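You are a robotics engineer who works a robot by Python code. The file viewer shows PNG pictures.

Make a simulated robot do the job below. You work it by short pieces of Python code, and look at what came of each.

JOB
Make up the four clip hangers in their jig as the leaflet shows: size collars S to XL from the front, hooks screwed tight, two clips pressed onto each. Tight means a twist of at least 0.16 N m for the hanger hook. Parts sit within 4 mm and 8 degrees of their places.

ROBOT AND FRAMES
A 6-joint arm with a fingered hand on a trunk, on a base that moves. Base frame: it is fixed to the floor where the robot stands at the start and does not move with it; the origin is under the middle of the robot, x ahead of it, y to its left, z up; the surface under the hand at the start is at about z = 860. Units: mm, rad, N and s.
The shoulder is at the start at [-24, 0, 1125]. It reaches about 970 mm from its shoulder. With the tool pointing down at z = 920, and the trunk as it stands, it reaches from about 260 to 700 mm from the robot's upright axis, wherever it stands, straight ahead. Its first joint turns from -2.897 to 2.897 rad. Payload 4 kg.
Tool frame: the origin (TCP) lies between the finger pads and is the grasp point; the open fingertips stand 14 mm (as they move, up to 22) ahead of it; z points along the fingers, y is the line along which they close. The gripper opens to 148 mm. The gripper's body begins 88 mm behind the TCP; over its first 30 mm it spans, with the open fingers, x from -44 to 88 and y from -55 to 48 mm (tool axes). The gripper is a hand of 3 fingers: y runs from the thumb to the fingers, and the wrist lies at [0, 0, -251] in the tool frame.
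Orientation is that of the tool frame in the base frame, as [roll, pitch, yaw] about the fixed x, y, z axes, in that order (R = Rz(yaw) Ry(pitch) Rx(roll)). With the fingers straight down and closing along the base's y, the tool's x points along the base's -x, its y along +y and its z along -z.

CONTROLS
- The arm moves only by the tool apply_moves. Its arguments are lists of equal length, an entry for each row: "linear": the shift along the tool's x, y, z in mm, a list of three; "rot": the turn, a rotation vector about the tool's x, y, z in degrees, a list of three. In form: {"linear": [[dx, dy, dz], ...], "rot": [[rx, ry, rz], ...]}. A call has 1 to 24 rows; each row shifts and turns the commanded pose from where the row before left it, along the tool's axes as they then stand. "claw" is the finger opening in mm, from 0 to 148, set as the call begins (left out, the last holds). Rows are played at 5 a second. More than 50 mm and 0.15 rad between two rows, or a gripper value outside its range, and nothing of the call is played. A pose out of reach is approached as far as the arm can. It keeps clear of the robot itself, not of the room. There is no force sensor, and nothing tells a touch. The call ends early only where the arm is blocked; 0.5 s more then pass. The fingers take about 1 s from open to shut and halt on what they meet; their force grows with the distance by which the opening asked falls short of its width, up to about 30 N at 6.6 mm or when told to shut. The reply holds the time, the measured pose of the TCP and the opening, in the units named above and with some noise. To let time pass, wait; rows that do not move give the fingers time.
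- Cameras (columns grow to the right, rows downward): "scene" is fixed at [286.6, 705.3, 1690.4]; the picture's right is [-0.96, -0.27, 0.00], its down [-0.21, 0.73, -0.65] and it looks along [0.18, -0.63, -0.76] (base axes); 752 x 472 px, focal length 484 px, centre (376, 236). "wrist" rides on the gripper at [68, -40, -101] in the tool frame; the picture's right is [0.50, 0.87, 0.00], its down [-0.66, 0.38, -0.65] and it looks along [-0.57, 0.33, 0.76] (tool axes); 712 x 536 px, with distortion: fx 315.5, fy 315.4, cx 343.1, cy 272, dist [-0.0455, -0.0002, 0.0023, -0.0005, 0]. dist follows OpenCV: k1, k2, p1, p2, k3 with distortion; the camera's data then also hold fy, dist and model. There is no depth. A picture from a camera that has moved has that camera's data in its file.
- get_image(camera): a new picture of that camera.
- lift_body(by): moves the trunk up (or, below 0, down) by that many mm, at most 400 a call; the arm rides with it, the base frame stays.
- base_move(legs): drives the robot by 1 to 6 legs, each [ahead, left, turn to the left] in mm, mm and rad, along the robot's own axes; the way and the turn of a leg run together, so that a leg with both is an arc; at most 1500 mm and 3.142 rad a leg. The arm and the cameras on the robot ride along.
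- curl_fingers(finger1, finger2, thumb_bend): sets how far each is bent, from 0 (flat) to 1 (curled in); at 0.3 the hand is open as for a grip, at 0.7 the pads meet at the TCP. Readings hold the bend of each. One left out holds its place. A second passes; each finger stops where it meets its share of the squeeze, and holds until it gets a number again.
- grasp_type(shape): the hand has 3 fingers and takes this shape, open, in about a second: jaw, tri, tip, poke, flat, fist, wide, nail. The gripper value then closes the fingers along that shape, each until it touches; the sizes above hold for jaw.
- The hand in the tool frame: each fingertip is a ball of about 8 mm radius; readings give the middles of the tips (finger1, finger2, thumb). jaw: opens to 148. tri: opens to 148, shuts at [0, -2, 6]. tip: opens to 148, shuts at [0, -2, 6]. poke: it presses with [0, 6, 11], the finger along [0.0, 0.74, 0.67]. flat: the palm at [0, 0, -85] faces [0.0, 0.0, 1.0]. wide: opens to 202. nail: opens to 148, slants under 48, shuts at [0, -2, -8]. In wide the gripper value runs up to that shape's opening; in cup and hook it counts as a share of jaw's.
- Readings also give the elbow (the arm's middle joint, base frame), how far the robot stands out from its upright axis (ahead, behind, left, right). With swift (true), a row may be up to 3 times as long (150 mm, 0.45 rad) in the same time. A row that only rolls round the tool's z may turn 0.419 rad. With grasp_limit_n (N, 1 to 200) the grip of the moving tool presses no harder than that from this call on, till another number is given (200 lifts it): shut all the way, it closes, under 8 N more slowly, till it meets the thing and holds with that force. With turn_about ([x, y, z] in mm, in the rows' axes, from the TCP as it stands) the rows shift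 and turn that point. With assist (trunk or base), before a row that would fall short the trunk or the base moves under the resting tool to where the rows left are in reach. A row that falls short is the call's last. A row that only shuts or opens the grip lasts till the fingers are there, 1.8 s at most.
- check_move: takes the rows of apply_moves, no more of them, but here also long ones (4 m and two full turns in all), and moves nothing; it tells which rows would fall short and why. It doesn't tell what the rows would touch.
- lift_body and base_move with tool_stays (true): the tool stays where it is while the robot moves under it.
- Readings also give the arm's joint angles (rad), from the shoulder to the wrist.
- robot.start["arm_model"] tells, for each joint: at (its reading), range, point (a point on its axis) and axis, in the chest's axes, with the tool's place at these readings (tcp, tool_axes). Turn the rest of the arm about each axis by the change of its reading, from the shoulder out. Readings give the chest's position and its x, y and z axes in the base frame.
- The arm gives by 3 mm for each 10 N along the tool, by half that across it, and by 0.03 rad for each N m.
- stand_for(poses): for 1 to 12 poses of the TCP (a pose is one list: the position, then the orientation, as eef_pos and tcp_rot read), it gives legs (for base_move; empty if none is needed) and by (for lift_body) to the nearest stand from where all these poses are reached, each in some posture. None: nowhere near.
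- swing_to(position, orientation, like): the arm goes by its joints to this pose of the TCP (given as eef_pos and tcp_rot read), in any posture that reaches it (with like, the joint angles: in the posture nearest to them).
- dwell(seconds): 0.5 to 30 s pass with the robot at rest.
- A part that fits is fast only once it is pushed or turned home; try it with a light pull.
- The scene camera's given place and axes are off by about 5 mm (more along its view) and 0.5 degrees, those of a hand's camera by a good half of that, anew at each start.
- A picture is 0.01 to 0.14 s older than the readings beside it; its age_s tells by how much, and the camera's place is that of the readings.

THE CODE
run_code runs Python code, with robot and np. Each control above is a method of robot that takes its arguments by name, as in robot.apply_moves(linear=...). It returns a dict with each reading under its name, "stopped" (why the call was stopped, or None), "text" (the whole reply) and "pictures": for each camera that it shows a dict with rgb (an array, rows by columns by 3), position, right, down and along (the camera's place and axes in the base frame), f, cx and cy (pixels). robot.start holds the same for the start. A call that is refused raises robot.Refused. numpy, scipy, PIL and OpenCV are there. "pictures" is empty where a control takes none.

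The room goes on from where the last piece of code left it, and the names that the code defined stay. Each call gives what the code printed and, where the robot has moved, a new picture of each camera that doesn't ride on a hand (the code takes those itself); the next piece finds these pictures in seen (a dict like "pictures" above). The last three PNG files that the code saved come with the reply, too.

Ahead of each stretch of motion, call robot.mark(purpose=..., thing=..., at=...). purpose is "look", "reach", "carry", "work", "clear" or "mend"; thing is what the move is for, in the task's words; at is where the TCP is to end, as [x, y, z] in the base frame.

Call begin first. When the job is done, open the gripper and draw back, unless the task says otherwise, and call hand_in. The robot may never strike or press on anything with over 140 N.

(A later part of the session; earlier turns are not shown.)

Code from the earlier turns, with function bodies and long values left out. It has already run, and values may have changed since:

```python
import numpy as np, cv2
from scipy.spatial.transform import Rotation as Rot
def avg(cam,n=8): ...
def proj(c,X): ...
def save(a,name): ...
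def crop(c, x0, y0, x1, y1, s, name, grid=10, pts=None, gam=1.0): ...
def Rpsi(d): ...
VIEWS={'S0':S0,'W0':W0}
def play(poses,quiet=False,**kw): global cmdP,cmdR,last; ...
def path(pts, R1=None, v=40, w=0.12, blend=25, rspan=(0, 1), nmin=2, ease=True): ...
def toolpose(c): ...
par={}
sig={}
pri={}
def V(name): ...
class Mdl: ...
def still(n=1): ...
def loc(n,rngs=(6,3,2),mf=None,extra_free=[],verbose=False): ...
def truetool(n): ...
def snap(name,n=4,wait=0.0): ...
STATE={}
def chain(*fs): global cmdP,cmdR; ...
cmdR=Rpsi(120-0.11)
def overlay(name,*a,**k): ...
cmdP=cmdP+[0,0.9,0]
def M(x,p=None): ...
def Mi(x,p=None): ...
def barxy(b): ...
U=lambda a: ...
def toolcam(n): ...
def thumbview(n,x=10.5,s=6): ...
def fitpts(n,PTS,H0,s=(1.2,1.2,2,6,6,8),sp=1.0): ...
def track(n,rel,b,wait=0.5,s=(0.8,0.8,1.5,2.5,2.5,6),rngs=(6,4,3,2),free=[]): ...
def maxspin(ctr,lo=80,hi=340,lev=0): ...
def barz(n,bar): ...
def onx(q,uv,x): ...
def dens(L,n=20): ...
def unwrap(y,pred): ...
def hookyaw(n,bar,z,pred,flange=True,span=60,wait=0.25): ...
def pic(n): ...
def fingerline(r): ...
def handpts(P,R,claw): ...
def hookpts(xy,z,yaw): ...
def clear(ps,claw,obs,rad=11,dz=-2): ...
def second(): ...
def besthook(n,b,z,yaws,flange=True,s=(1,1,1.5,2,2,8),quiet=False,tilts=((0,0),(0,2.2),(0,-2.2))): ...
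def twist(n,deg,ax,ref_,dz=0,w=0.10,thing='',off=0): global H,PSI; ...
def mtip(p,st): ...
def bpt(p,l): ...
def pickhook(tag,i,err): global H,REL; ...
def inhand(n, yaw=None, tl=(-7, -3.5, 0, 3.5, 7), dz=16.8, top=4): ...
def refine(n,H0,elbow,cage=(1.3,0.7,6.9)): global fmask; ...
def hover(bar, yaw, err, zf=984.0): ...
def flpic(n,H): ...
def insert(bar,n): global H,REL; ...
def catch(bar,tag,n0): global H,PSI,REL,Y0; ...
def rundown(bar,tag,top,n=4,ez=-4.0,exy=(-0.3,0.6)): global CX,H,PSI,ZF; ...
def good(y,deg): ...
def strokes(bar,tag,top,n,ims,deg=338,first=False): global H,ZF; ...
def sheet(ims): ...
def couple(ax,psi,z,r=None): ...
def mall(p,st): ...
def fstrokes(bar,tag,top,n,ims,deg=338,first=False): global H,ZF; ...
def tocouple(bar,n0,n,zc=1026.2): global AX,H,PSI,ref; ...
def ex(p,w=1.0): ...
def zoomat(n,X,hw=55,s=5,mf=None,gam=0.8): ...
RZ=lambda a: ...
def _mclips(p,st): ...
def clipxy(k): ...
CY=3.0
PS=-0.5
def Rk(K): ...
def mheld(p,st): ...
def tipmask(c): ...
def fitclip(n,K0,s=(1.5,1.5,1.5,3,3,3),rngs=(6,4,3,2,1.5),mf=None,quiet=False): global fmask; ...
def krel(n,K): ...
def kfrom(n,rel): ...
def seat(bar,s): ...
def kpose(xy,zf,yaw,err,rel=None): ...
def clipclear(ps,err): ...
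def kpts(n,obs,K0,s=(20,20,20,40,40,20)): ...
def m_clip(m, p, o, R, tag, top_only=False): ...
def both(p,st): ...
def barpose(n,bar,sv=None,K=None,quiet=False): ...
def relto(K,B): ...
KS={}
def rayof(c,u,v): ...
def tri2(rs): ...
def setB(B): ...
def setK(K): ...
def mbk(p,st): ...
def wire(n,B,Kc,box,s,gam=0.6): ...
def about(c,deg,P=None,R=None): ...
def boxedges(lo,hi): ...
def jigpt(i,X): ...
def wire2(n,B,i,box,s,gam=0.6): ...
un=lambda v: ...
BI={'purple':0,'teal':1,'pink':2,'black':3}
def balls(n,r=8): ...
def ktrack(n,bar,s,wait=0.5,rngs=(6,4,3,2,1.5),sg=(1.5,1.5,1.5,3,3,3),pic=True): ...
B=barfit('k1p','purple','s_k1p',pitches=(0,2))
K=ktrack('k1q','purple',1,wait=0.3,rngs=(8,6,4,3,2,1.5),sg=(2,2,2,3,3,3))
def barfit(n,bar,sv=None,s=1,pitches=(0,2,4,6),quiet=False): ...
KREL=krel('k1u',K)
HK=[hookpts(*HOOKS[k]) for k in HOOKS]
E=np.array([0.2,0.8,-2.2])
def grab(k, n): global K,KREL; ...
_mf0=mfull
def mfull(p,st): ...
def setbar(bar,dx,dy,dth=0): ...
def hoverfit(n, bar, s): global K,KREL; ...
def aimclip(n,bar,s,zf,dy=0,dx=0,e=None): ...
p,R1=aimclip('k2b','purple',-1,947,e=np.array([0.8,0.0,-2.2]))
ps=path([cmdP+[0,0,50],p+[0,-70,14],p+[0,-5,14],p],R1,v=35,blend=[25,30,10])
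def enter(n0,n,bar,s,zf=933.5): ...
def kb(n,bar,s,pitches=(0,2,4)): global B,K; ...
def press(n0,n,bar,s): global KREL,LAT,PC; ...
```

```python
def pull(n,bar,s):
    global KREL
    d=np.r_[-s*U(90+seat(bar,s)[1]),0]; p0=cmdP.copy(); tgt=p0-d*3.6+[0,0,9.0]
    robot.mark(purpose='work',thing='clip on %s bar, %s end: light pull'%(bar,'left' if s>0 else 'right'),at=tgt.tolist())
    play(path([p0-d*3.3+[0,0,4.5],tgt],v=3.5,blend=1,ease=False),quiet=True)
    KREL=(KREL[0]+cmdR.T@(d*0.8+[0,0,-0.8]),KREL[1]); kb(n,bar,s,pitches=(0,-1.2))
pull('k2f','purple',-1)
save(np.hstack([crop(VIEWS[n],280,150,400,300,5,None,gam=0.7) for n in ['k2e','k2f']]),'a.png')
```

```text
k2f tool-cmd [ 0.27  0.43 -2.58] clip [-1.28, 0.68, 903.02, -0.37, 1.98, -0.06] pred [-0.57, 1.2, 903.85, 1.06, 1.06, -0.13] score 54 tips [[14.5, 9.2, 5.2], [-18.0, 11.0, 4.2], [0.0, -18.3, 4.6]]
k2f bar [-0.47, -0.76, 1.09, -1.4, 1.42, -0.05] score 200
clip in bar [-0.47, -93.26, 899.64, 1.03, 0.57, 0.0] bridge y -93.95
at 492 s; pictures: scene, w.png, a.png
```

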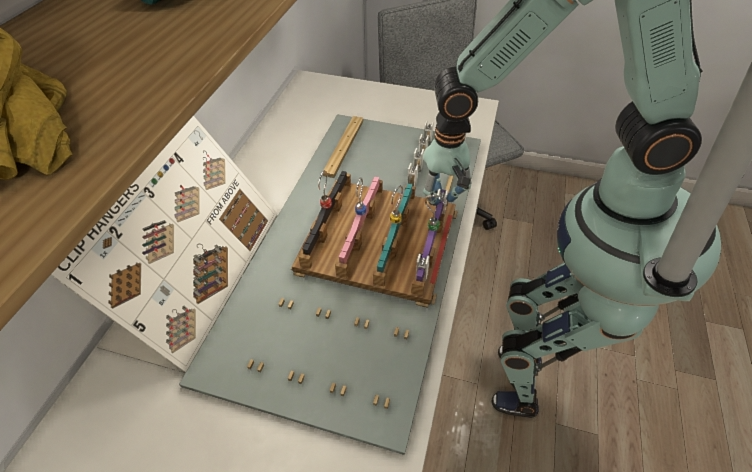

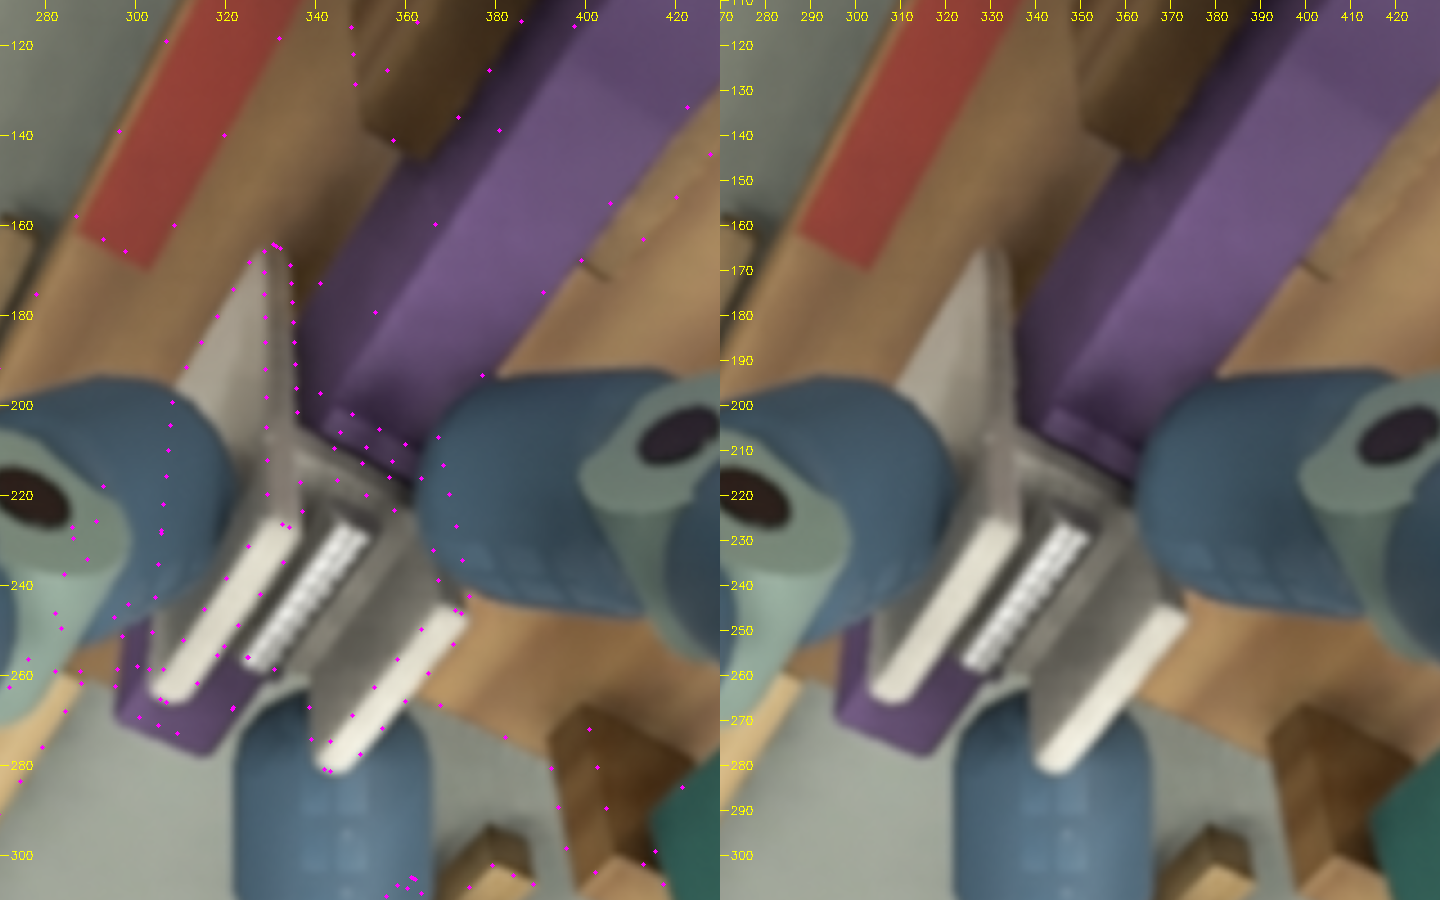

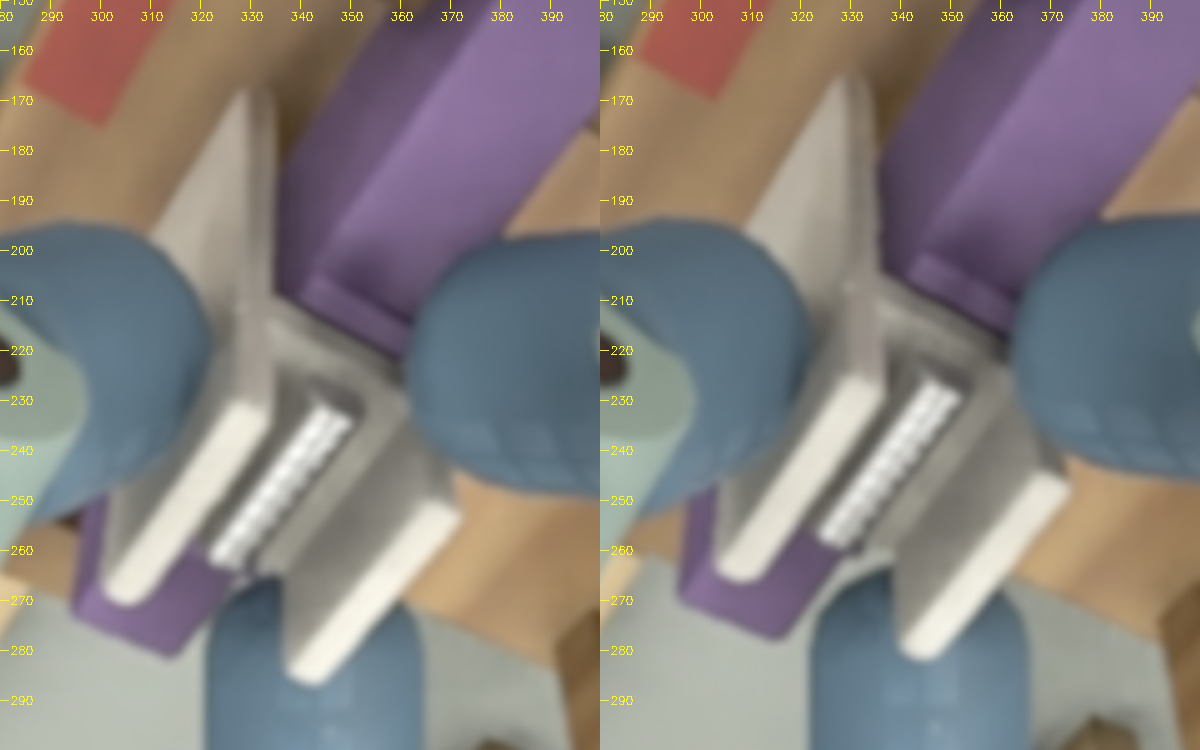

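```python
def leave(k0,bar,s,k,n,via=None,blend=None,e=np.array([1.5,0,-2.2])):
    STATE[k0]='on'; STATE['placed']=STATE['placed']+((bar,s),); setbar(bar,0,-s*0.4)
    dz=K[2]-900.2; p=cmdP+[-0.4,0,-dz]
    h=np.r_[clipxy(k)+[CY,0],960]-e
    via=via or []
    def mkp(): return path([cmdP+[0,0,42]]+via+[h+[0,22,36],h],Rpsi(PS-0.5),v=45,blend=blend or [22]+[45]*len(via)+[25])
    ps=chain(lambda:path([p],v=4,nmin=1,ease=False),mkp)[1:]
    cl=clear(ps,42,HK); print(len(ps),'hook clearance',cl.min(0))
    assert cl.min()>10
    robot.mark(purpose='clear',thing='clip on %s bar'%bar,at=p.tolist())
    play(path([p],v=4,nmin=1,ease=False),quiet=True)
    robot.mark(purpose='reach',thing='clip',at=h.tolist())
    play(still(1)+ps,claw=42)
    c=snap(n+'a',6,0.3)
    for a in ('x','y','th'): pri['k'+k+a]=par['k'+k+a]; sig['k'+k+a]=0.6
    loc(n+'a',(6,4,3,2),mf=mfull,extra_free=['k%sx'%k,'k%sy'%k,'k%sth'%k]); T,R=truetool(n+'a')
    print('tool-cmd',(T-cmdP).round(2),'hand-clip',(T[:2]-clipxy(k)).round(2),'yaw',round(par['k%sth'%k],2),np.degrees(Rot.from_matrix(R@cmdR.T).as_rotvec()).round(2))
    save(overlay(n+'a',(200,60,520,420),3,None,mf=mfull),'a.png')
leave('A1','purple',-1,'A2','k3')
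```

```text
9 hook clearance [ 30.9  41.6 123.1 200.5]
t 495.9 pos [358.1, -294.5, 959.6] err [ 1.7 -1.2 -2.6] roterr [ 0.17 -0.04  0.44] grip 42.9 bend [0.58, 0.59, 0.58] stop None
   tips [[25.0, 14.8, 5.3], [-24.9, 13.9, 5.8], [0.2, -28.8, 5.7]] q [0.326, 0.223, 0.0, 2.147, 0.075, 0.646, -0.375]
tool-cmd [ 1.43 -0.56 -3.03] hand-clip [ 3.   -0.25] yaw -0.24 [ 0.15 -0.06  0.44]
at 496 s; pictures: scene, a.png
```

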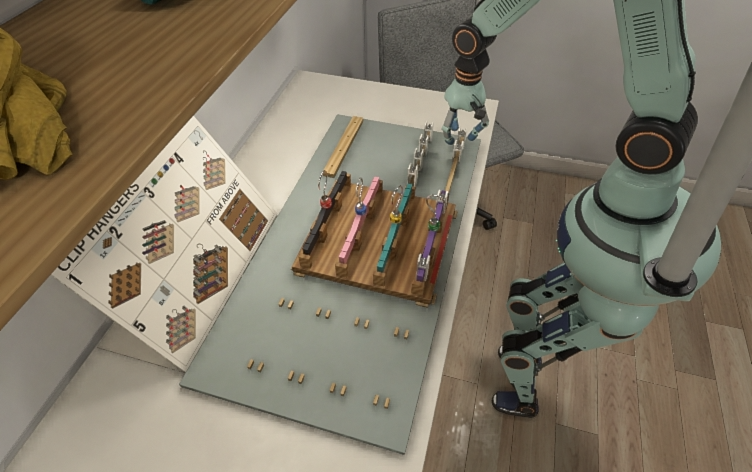

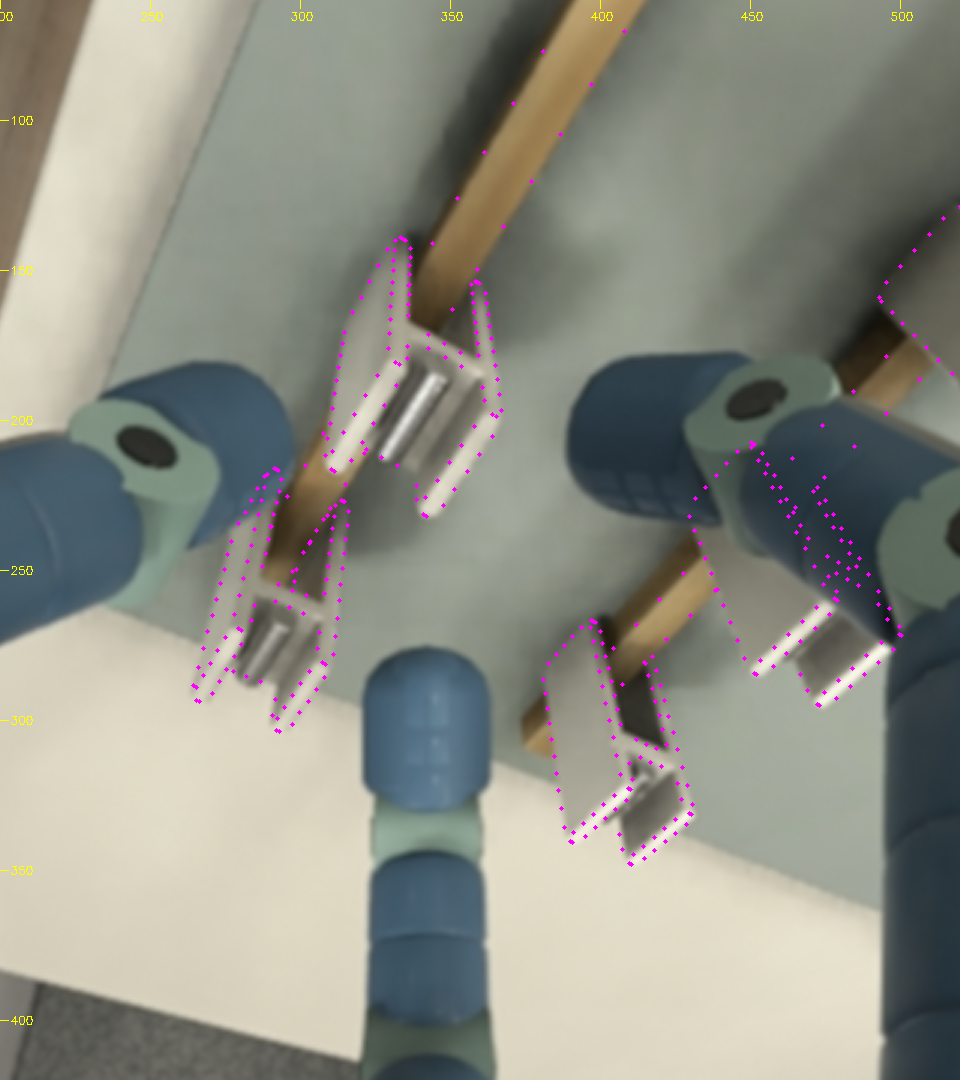

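```python
grab('A2','k3')
def carry(n,bar,s,via,blend,e,v=42,go=True):
    p,R1=aimclip(n+'b',bar,s,947,e=np.array(e))
    ps=path([cmdP+[0,0,50]]+via(p)+[p],R1,v=v,blend=blend)
    cc=clipclear(ps,np.array(e)); print(len(ps),'clip, finger clearance',cc); 
    # feet against clips on the rails and bars, and the bars
    Q=np.array([q[0] for q in ps]); print(Q.round(0).tolist())
    assert cc[0]>9 and cc[1]>9
    if go:
        robot.mark(purpose='carry',thing='clip to %s bar, %s end'%(bar,'left' if s>0 else 'right'),at=p.tolist())
        play(ps); hoverfit(n+'c',bar,s)
if np.abs(K[3:5]).max()<4:
    carry('k3','teal',1,lambda p:[[409,-70,1072],[410,75,1072],p+[0,0,22]],[30,60,30,12],(0.2,0.9,-2.2))
```

```text
t 498.8 pos [357.6, -294.8, 925.8] err [ 1.2 -1.7 -3. ] roterr [ 0.17 -0.04  0.07] grip 25.3 bend [0.66, 0.64, 0.63] stop None
   tips [[15.5, 8.1, 5.3], [-17.9, 9.0, 4.7], [0.1, -19.9, 4.8]] q [0.321, 0.297, 0.0, 2.168, 0.082, 0.553, -0.372]
tool-cmd [ 0.95 -0.33 -3.53] clip-rail [-0.8, -0.43, 0.93, 0.72, -0.07, -2.47] score 58 hand-clip [ 3.32  0.63 54.57]
15 clip, finger clearance (np.float64(14.9), np.float64(20.5))
[[356.0, -293.0, 940.0], [357.0, -289.0, 969.0], [365.0, -259.0, 993.0], [373.0, -222.0, 1009.0], [382.0, -185.0, 1024.0], [391.0, -148.0, 1039.0], [399.0, -111.0, 1054.0], [405.0, -73.0, 1065.0], [409.0, -33.0, 1071.0], [410.0, 8.0, 1072.0], [410.0, 49.0, 1072.0], [419.0, 86.0, 1060.0], [437.0, 112.0, 1035.0], [443.0, 121.0, 1013.0], [443.0, 121.0, 1004.0]]
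t 502.2 pos [443.0, 121.5, 1003.2] err [-0.2  0.3 -0.6] roterr [ 0.15 -0.07  0.37] grip 25.4 bend [0.65, 0.64, 0.63] stop None
   tips [[15.5, 8.1, 5.3], [-17.5, 9.6, 5.7], [-0.4, -20.1, 4.8]] q [-0.585, 0.489, 0.0, 1.557, -0.096, 0.995, 0.599]
k3c tool-cmd [-0.88  1.43 -2.18] bar-slot [0.53 0.54] -0.25 clip [-2.02, 0.06, 947.18, 0.5, 1.57, -1.07] pred [-1.33, -0.38, 947.02, -0.01, -0.0, 0.44] score 71
at 502 s; pictures: scene, w.png
```

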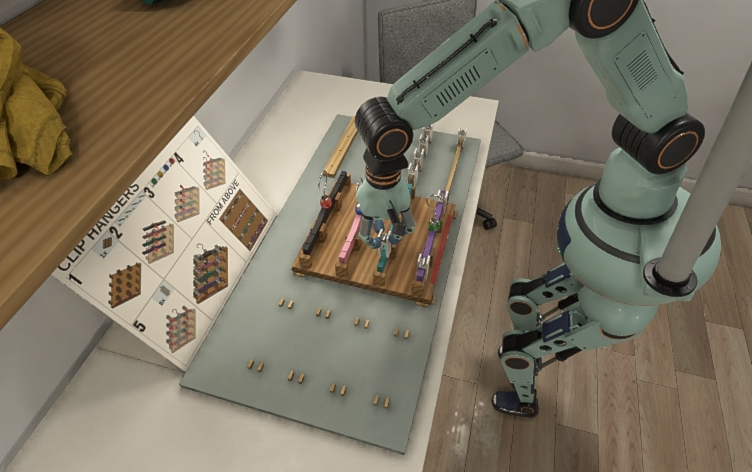

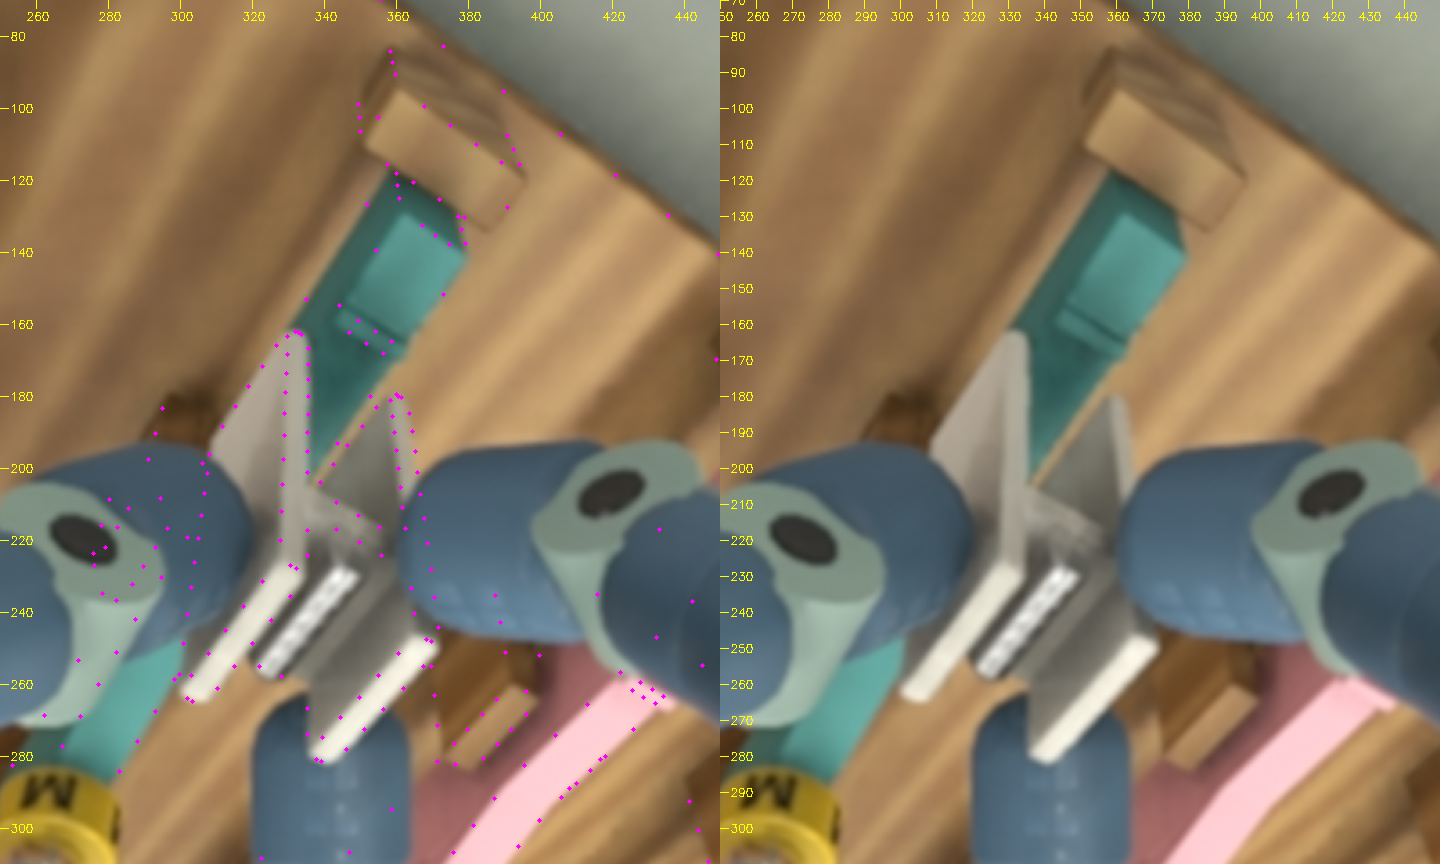

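```python
def enter(n0,n,bar,s,zf=933.5,dx=0):
    p,R1=aimclip(n0,bar,s,zf,dx=dx)
    robot.mark(purpose='carry',thing='clip onto %s bar, %s end'%(bar,'left' if s>0 else 'right'),at=p.tolist())
    play(path([np.r_[p[:2],cmdP[2]-4],p],R1,v=4,blend=2,rspan=(0,0.4),ease=False),quiet=True)
    hoverfit(n,bar,s); VIEWS['s_'+n]=avg('scene',6); VIEWS['s_'+n]['st']=dict(STATE); return barfit(n,bar,'s_'+n,s=s,pitches=(0,4,8))
B=enter('k3c','k3d','teal',1)
```

```text
k3d tool-cmd [-0.16  1.78 -2.03] bar-slot [0.48 0.57] -0.26 clip [-0.01, -0.56, 933.76, -1.27, 0.69, -0.64] pred [0.7, 0.41, 933.65, 0.09, 0.06, -0.13] score 70
k3d bar [0.19, -0.55, -0.52, -0.36, -0.1, -0.04] score 222
at 503 s; pictures: scene, w.png
```

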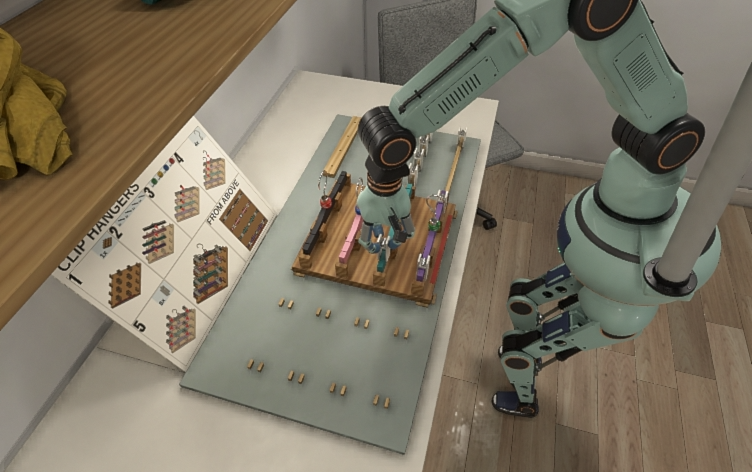

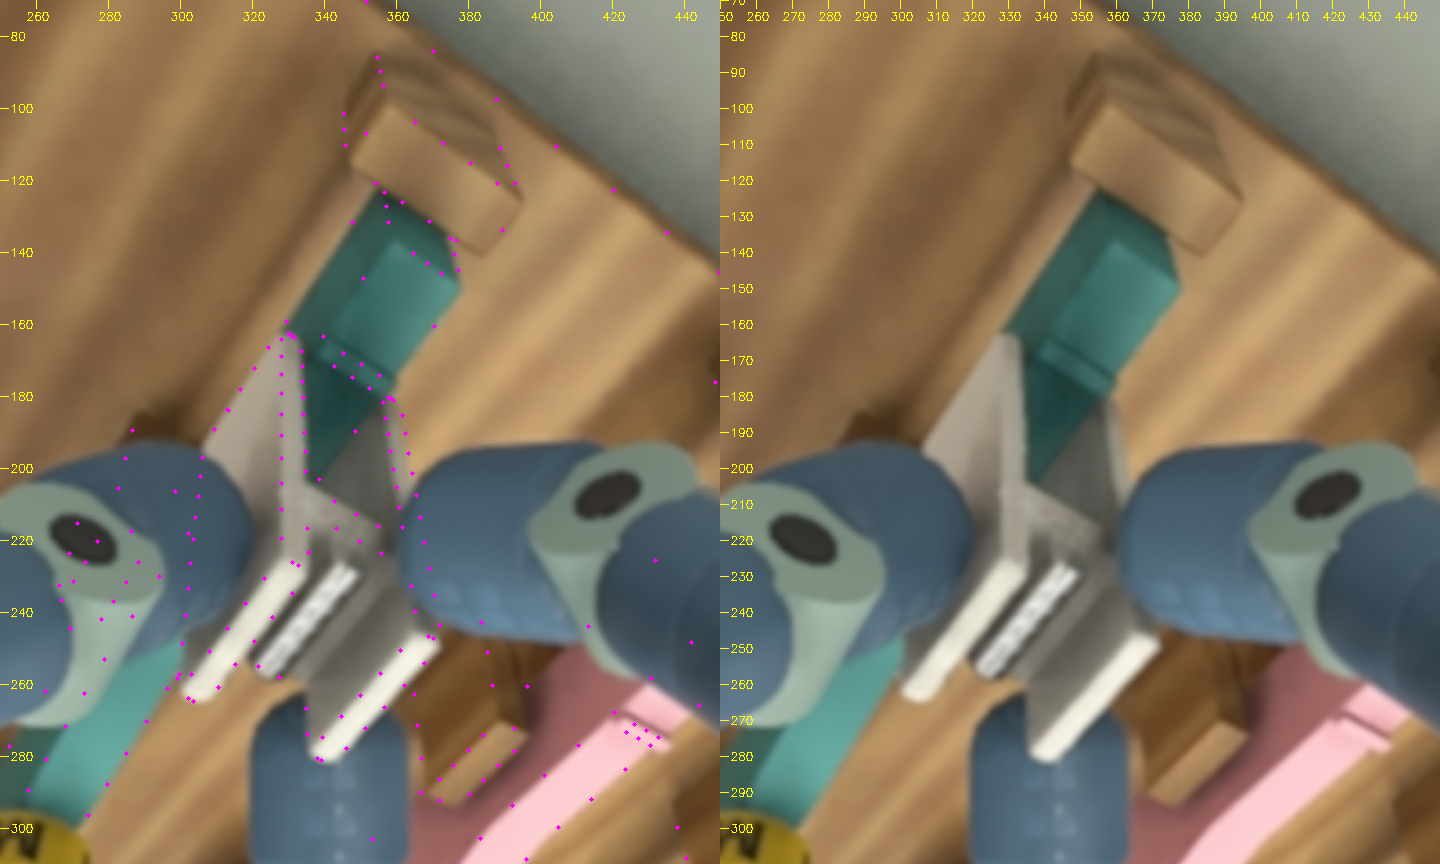

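```python
press('k3d','k3e','teal',1)
T,R=truetool('k3e'); r=relto(K,B); give=(T-cmdP)[2]-(truetool('k3d')[0]-VIEWS['k3d']['cmdP'])[2]; print('give',give.round(2))
if abs(B[3])<1.5 and r[2]<900.7 and give>3.2:
    pull('k3f','teal',1)
    save(np.hstack([crop(VIEWS[n],280,130,400,300,5,None,gam=0.7) for n in ['k3e','k3f']]),'a.png')
```

```text
t 505.6 pos [442.8, 118.3, 953.4] err [-0.1  2.   2.8] roterr [ 0.4  -0.15  0.07] grip 23.7 bend [0.64, 0.65, 0.63] stop None
   tips [[15.1, 8.8, 6.3], [-15.2, 9.1, 5.0], [-0.4, -20.1, 4.8]] q [-0.576, 0.531, 0.0, 1.648, -0.12, 0.817, 0.595]
k3e tool-cmd [-0.4   3.41  1.65] clip [-0.41, -1.04, 899.56, 0.27, 0.67, 0.31] pred [-0.09, -1.88, 897.77, 0.17, -0.2, -0.27] score 54 tips [[15.1, 8.8, 6.3], [-15.2, 9.1, 5.0], [-0.4, -20.1, 4.8]]
k3e bar [0.09, -0.98, -0.11, 0.22, 0.03, 0.22] score 160
clip in bar [-0.13, 94.88, 899.31, 0.05, 0.64, 0.09] bridge y 94.85
give 3.68
k3f tool-cmd [-0.17  1.91 -3.15] clip [-0.52, 0.77, 902.13, 0.98, 0.59, -0.14] pred [-0.3, 0.03, 902.96, 0.02, 0.84, 0.35] score 56 tips [[15.1, 8.8, 6.3], [-17.0, 10.5, 5.2], [0.4, -19.1, 5.7]]
k3f bar [-0.1, 0.55, 0.26, 1.8, 0.13, 0.25] score 167
clip in bar [0.02, 94.8, 898.89, -0.81, 0.45, -0.4] bridge y 95.34
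at 507 s; pictures: scene, w.png, a.png
```

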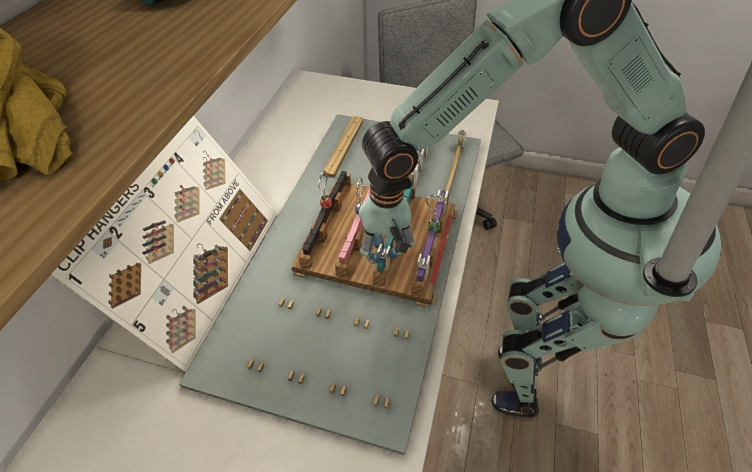

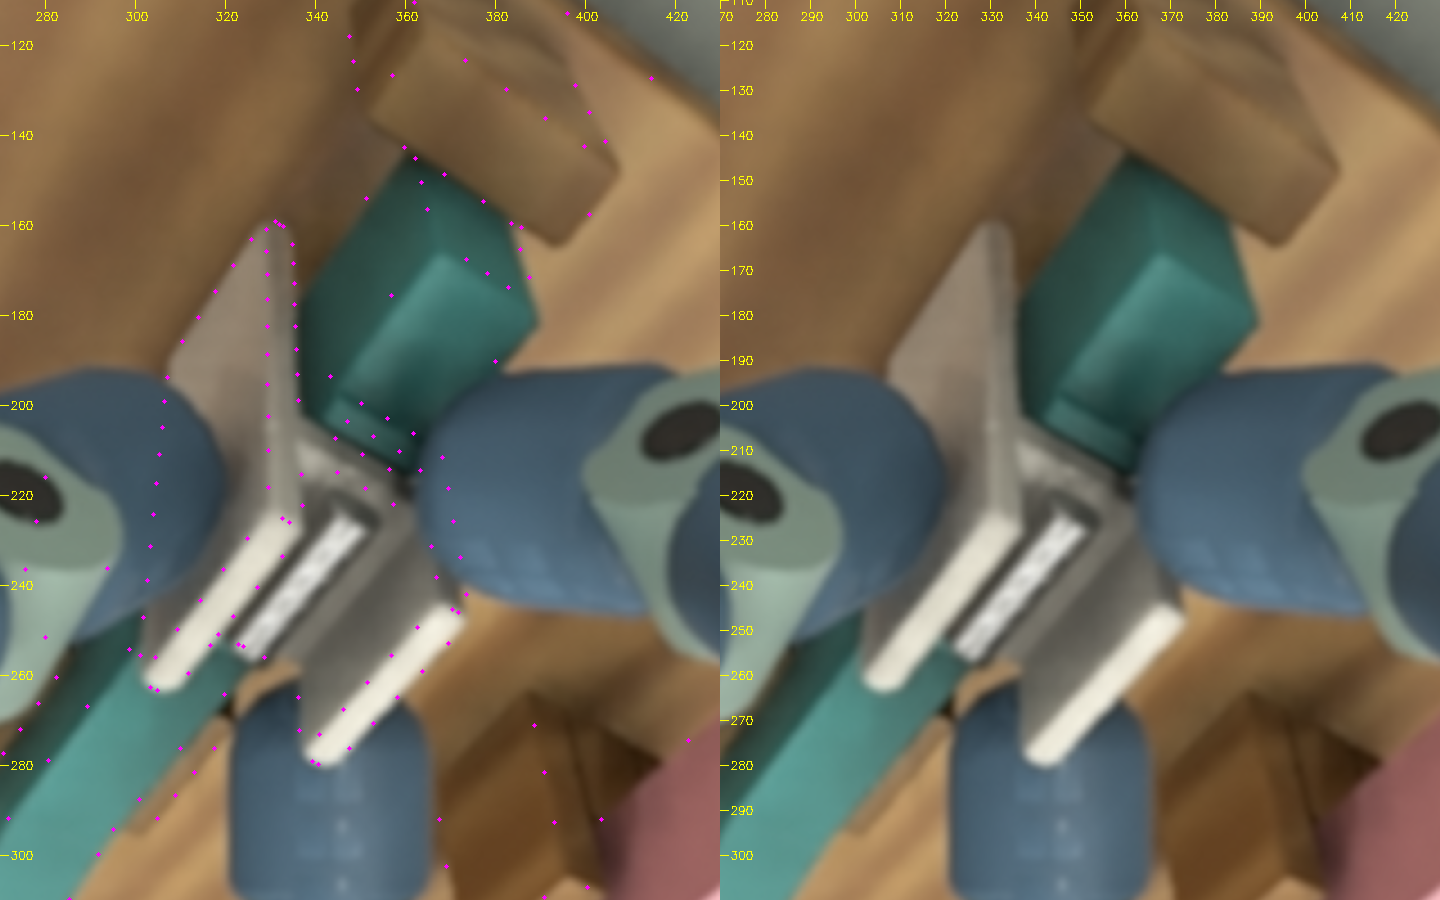

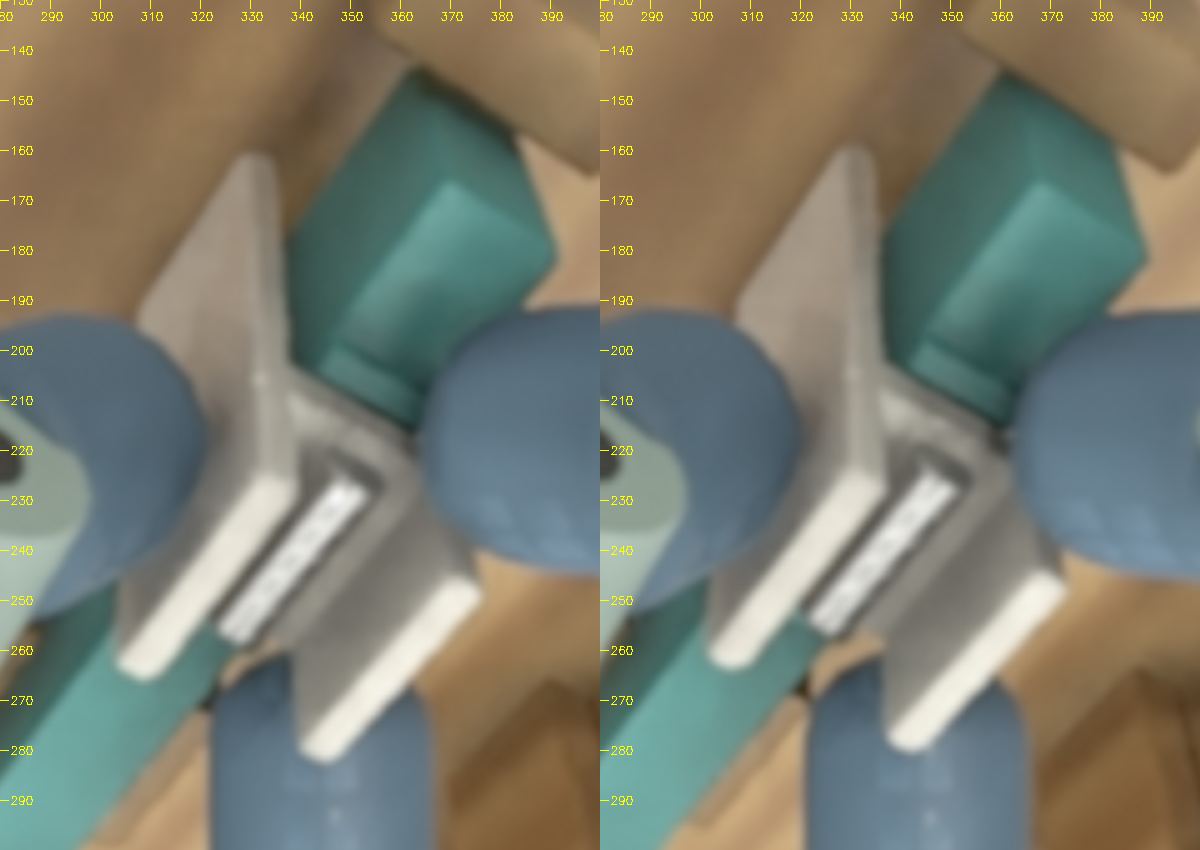

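```python
leave('A2','teal',1,'A3','k4',via=[[432,80,1082],[415,-25,1082]],blend=[22,40,50,25],e=np.array([1.3,-0.7,-3.0]))
```

```text
16 hook clearance [ 36.8  22.6  43.8 119.6]
t 511.5 pos [357.8, -352.4, 960.0] err [ 1.7  0.1 -3. ] roterr [ 0.46 -0.21  0.32] grip 41.8 bend [0.59, 0.59, 0.59] stop None
   tips [[25.4, 13.9, 5.7], [-24.7, 14.4, 6.2], [-0.8, -29.1, 6.6]] q [0.464, 0.272, 0.0, 2.077, 0.11, 0.679, -0.536]
tool-cmd [ 1.15  0.52 -3.29] hand-clip [3.11 1.68] yaw 0.05 [ 0.49 -0.16  0.3 ]
at 512 s; pictures: scene, a.png
```

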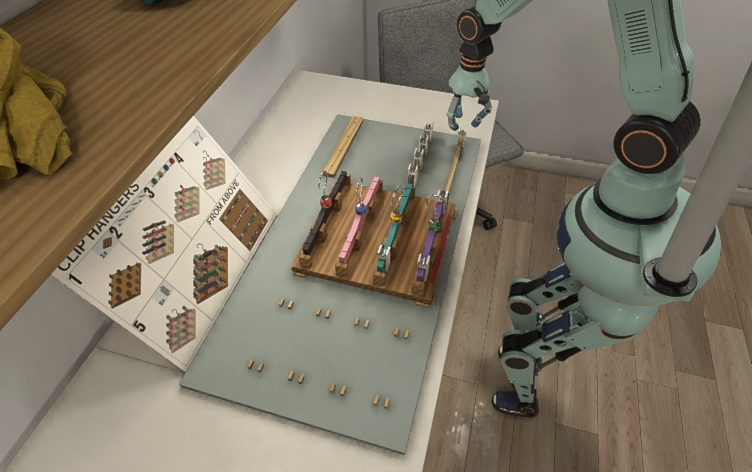

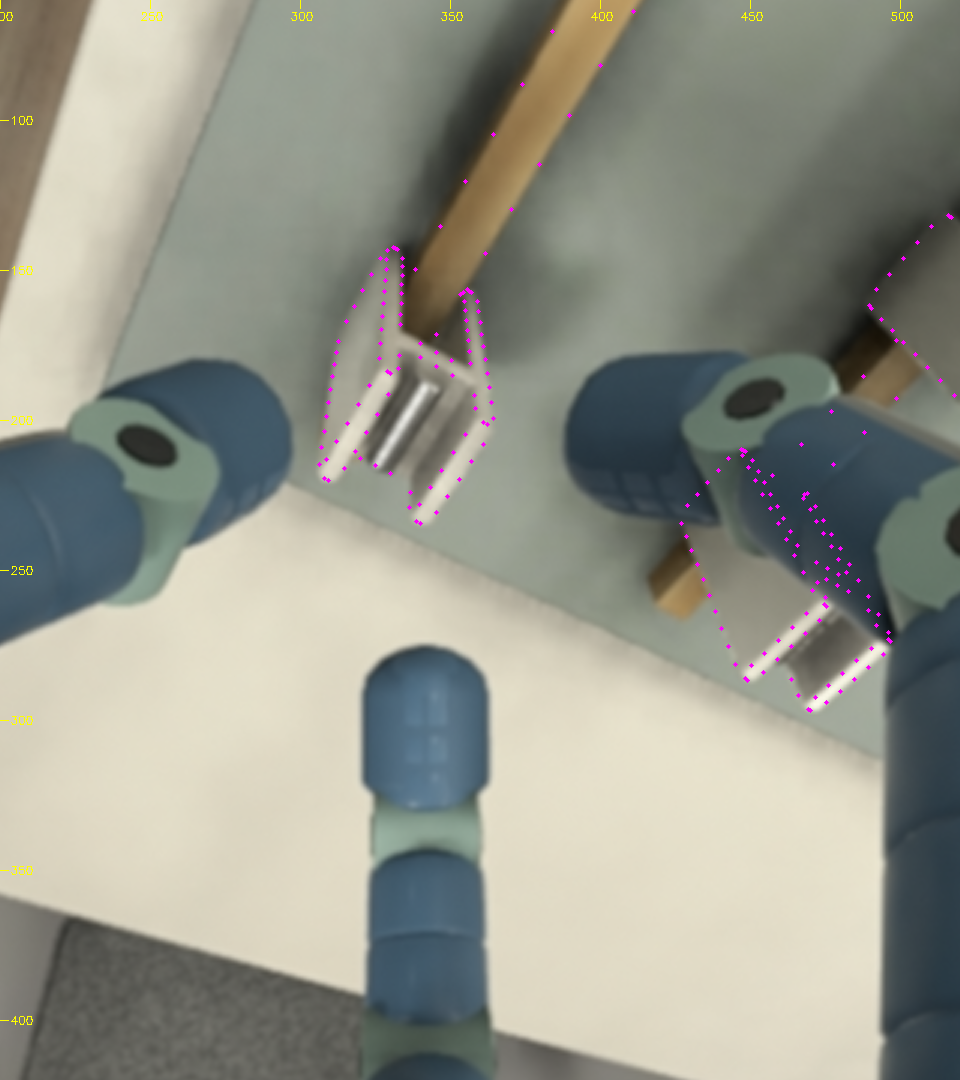

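```python
grab('A3','k4')
if np.abs(K[3:5]).max()<4:
    carry('k4','teal',-1,lambda p:[[395,-225,1016],p+[-1,-6,16]],[30,60,12],(0.4,0.0,-2.6))
```

```text
t 514.1 pos [358.0, -354.4, 927.2] err [ 2.  -0.2 -1.9] roterr [ 0.34 -0.21  0.1 ] grip 22.9 bend [0.65, 0.64, 0.64] stop None
   tips [[15.8, 9.0, 6.0], [-17.0, 8.1, 4.1], [0.1, -18.4, 6.5]] q [0.464, 0.342, 0.0, 2.093, 0.12, 0.59, -0.55]
tool-cmd [ 0.98  0.21 -3.07] clip-rail [0.62, -0.05, 1.19, 0.3, 0.26, -2.89] score 66 hand-clip [ 2.21 -0.29 55.02]
11 clip, finger clearance (np.float64(64.1), np.float64(35.0))
[[356.0, -354.0, 940.0], [357.0, -350.0, 968.0], [366.0, -320.0, 989.0], [378.0, -283.0, 999.0], [389.0, -246.0, 1009.0], [400.0, -208.0, 1015.0], [411.0, -170.0, 1018.0], [422.0, -132.0, 1019.0], [433.0, -94.0, 1020.0], [438.0, -73.0, 1013.0], [439.0, -69.0, 1005.0]]
t 516.7 pos [439.3, -68.3, 1002.8] err [ 0.2  1.  -1.8] roterr [-0.04 -0.1   0.09] grip 23.4 bend [0.65, 0.64, 0.64] stop None
   tips [[16.8, 9.4, 6.0], [-17.2, 10.6, 6.4], [0.5, -17.6, 4.6]] q [-0.23, 0.291, 0.0, 1.866, -0.051, 0.852, 0.223]
k4c tool-cmd [-0.34  2.21 -2.74] bar-slot [-0.08  0.25] -0.12 clip [-1.5, 1.86, 947.28, 0.62, 2.35, -0.95] pred [-0.61, 0.96, 946.87, -0.62, 0.14, 0.18] score 68
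at 517 s; pictures: scene, w.png
```

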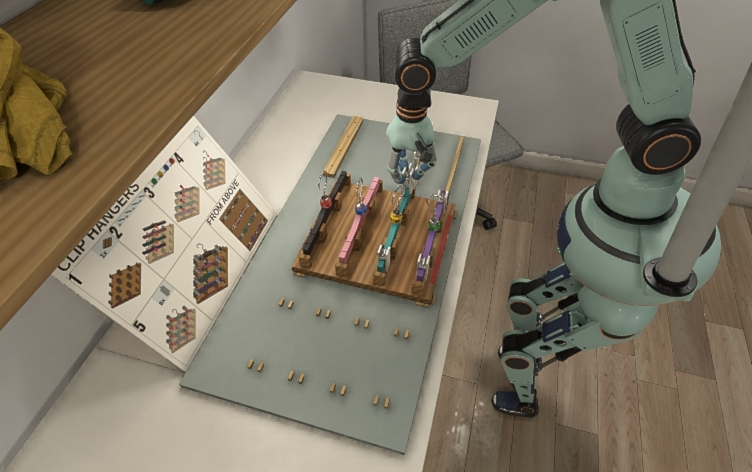

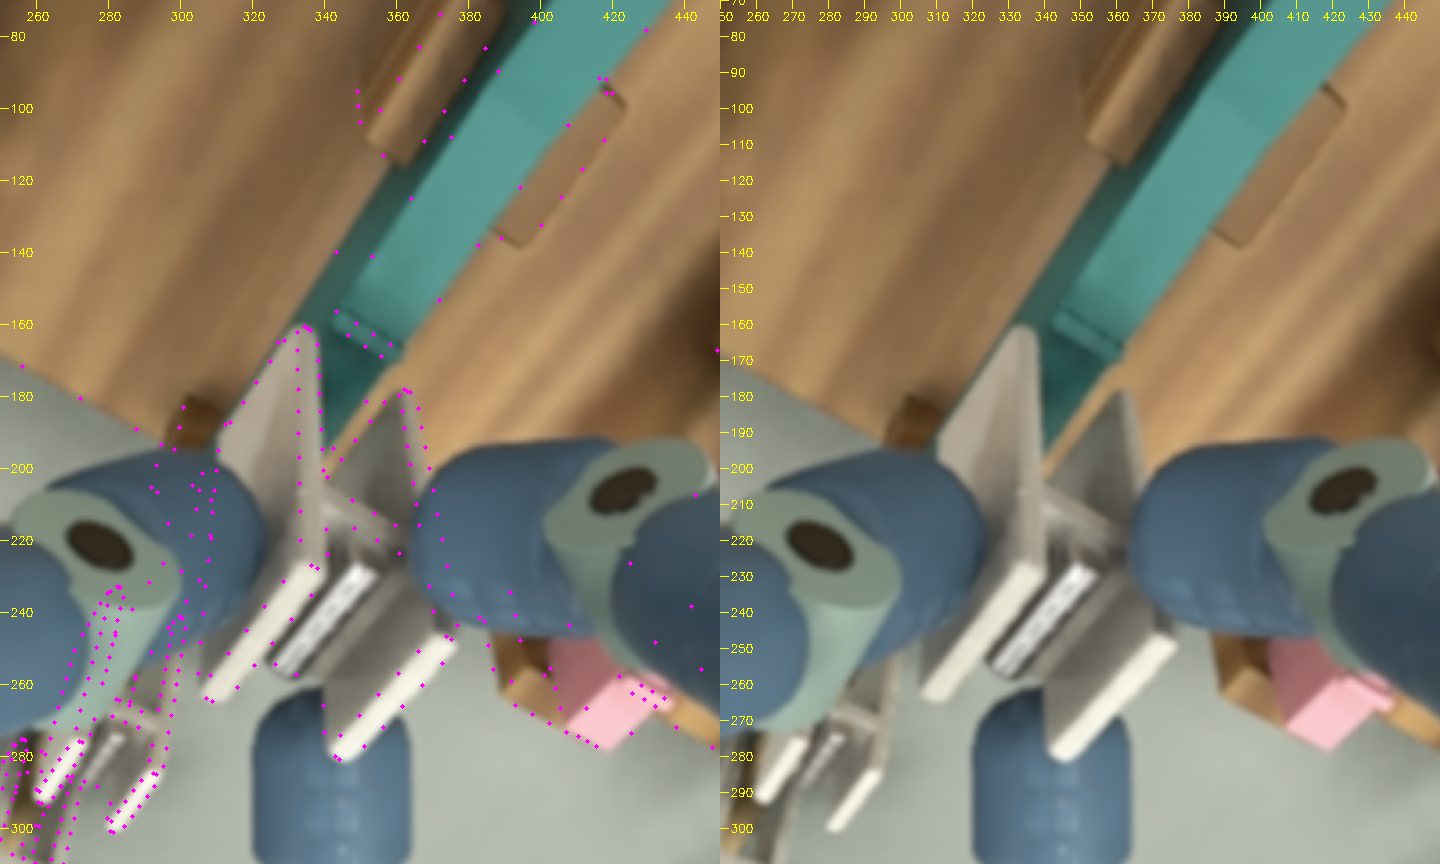

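```python
B=enter('k4c','k4d','teal',-1,dx=0.2)
```

```text
k4d tool-cmd [-0.53  2.44 -2.2 ] bar-slot [0.26 0.21] -0.08 clip [-0.05, -0.28, 934.52, -1.25, -0.63, 0.66] pred [-0.5, 0.52, 934.04, 0.25, 0.12, 0.06] score 70
k4d bar [-0.18, 0.84, 0.96, 0.45, -0.15, 0.09] score 241
at 518 s; pictures: scene, w.png
```

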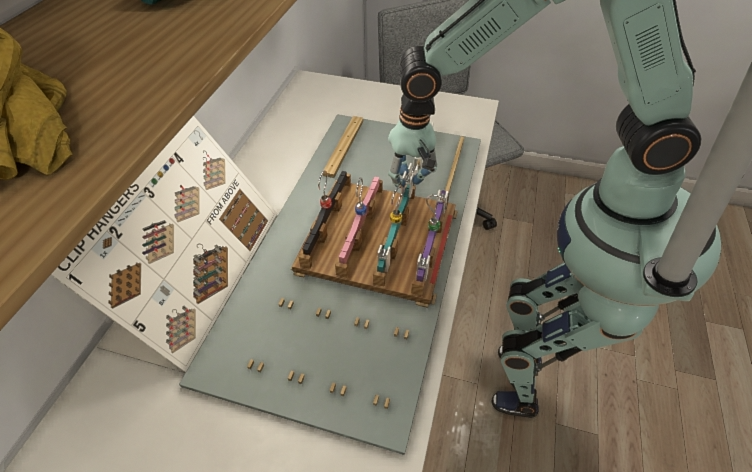

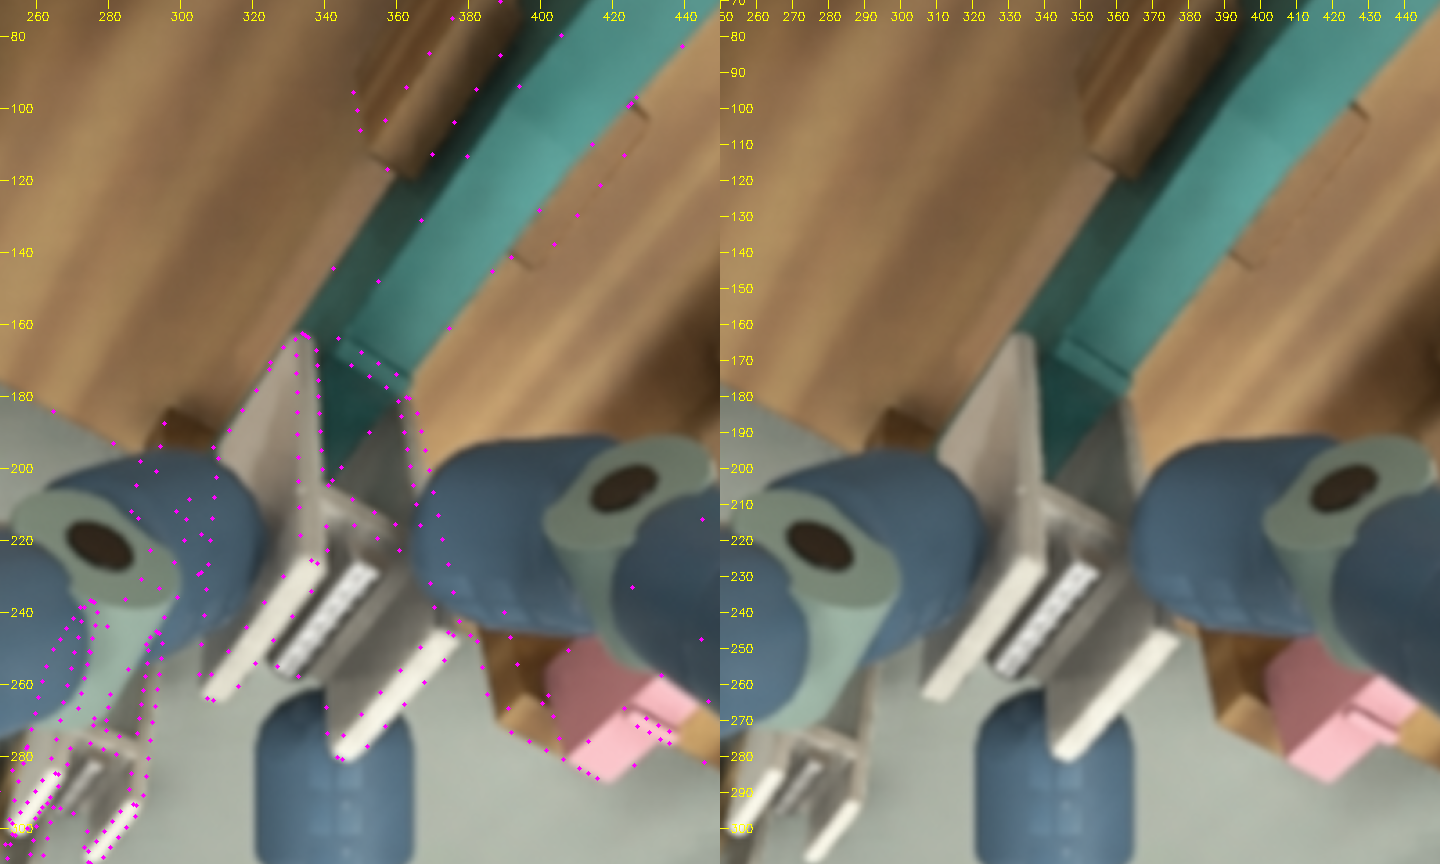

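```python
def press(n0,n,bar,s,extra=0,deep=7.2):
    global KREL,PC,LAT
    p,R1=aimclip(n0,bar,s,900.9); slide=(barxy(bar)-jigpt(BI[bar],[[0,0,0]])[0,:2])[1]
    LAT=3.2+max(0,1.1+s*slide)+extra; d=np.r_[-s*U(90+seat(bar,s)[1]),0]; PC=p.copy()
    tgt=p+d*LAT+[0,0,-deep]
    ps=chain(lambda:path([p],R1,v=12,rspan=(0,0.4)),lambda:path([p+d*(LAT-0.7)+[0,0,-0.3],p+d*LAT+[0,0,-2.5],tgt],v=2.2,blend=0.7,ease=False))
    robot.mark(purpose='work',thing='clip onto %s bar, %s end'%(bar,'left' if s>0 else 'right'),at=tgt.tolist())
    play(ps); KREL=(KREL[0]+cmdR.T@(-d*1.2+[0,0,1]),KREL[1]); kb(n,bar,s); KREL=krel(n,K)
def presspull(n,bar,s,**kw):
    press(n+'d',n+'e',bar,s,**kw)
    T,R=truetool(n+'e'); r=relto(K,B); give=(T-cmdP)-(truetool(n+'d')[0]-VIEWS[n+'d']['cmdP']); print('give',give.round(2))
    if abs(B[3])<1.5 and r[2]<900.7 and give[2]>3.2:
        pull(n+'f',bar,s)
        save(np.hstack([crop(VIEWS[m],280,130,400,300,5,None,gam=0.7) for m in [n+'e',n+'f']]),'a.png')
presspull('k4','teal',-1,extra=1.0)
```

```text
t 520.5 pos [439.1, -65.7, 951.3] err [-0.1  0.6  1.2] roterr [ 0.15 -0.35  0.32] grip 23.1 bend [0.66, 0.63, 0.64] stop None
   tips [[14.7, 9.9, 5.7], [-19.3, 9.1, 4.4], [0.3, -16.9, 4.0]] q [-0.23, 0.36, 0.0, 1.934, -0.052, 0.679, 0.22]
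k4e tool-cmd [0.2  0.67 2.12] clip [0.51, 1.23, 899.57, 0.87, 0.72, 0.03] pred [1.19, 2.09, 899.02, -0.02, -0.44, 0.2] score 53 tips [[14.7, 9.9, 5.7], [-19.3, 9.1, 4.4], [0.3, -16.9, 4.0]]
k4e bar [-0.3, -0.0, 0.37, -0.01, 0.12, 0.46] score 217
clip in bar [0.07, -93.76, 899.19, 0.88, 0.6, -0.43] bridge y -94.34
give [ 0.73 -1.78  4.33]
k4f tool-cmd [ 0.18  2.01 -2.12] clip [-0.27, -0.43, 902.7, -0.79, 1.06, -0.43] pred [0.3, -0.17, 903.53, 0.92, 0.9, -0.05] score 56 tips [[14.9, 9.9, 5.9], [-17.7, 9.5, 5.8], [-0.5, -18.2, 6.8]]
k4f bar [0.58, -0.02, 0.18, -0.04, -0.32, 0.57] score 223
clip in bar [-1.86, -95.41, 902.46, -0.75, 1.38, -1.0] bridge y -94.9
at 521 s; pictures: scene, w.png, a.png
```

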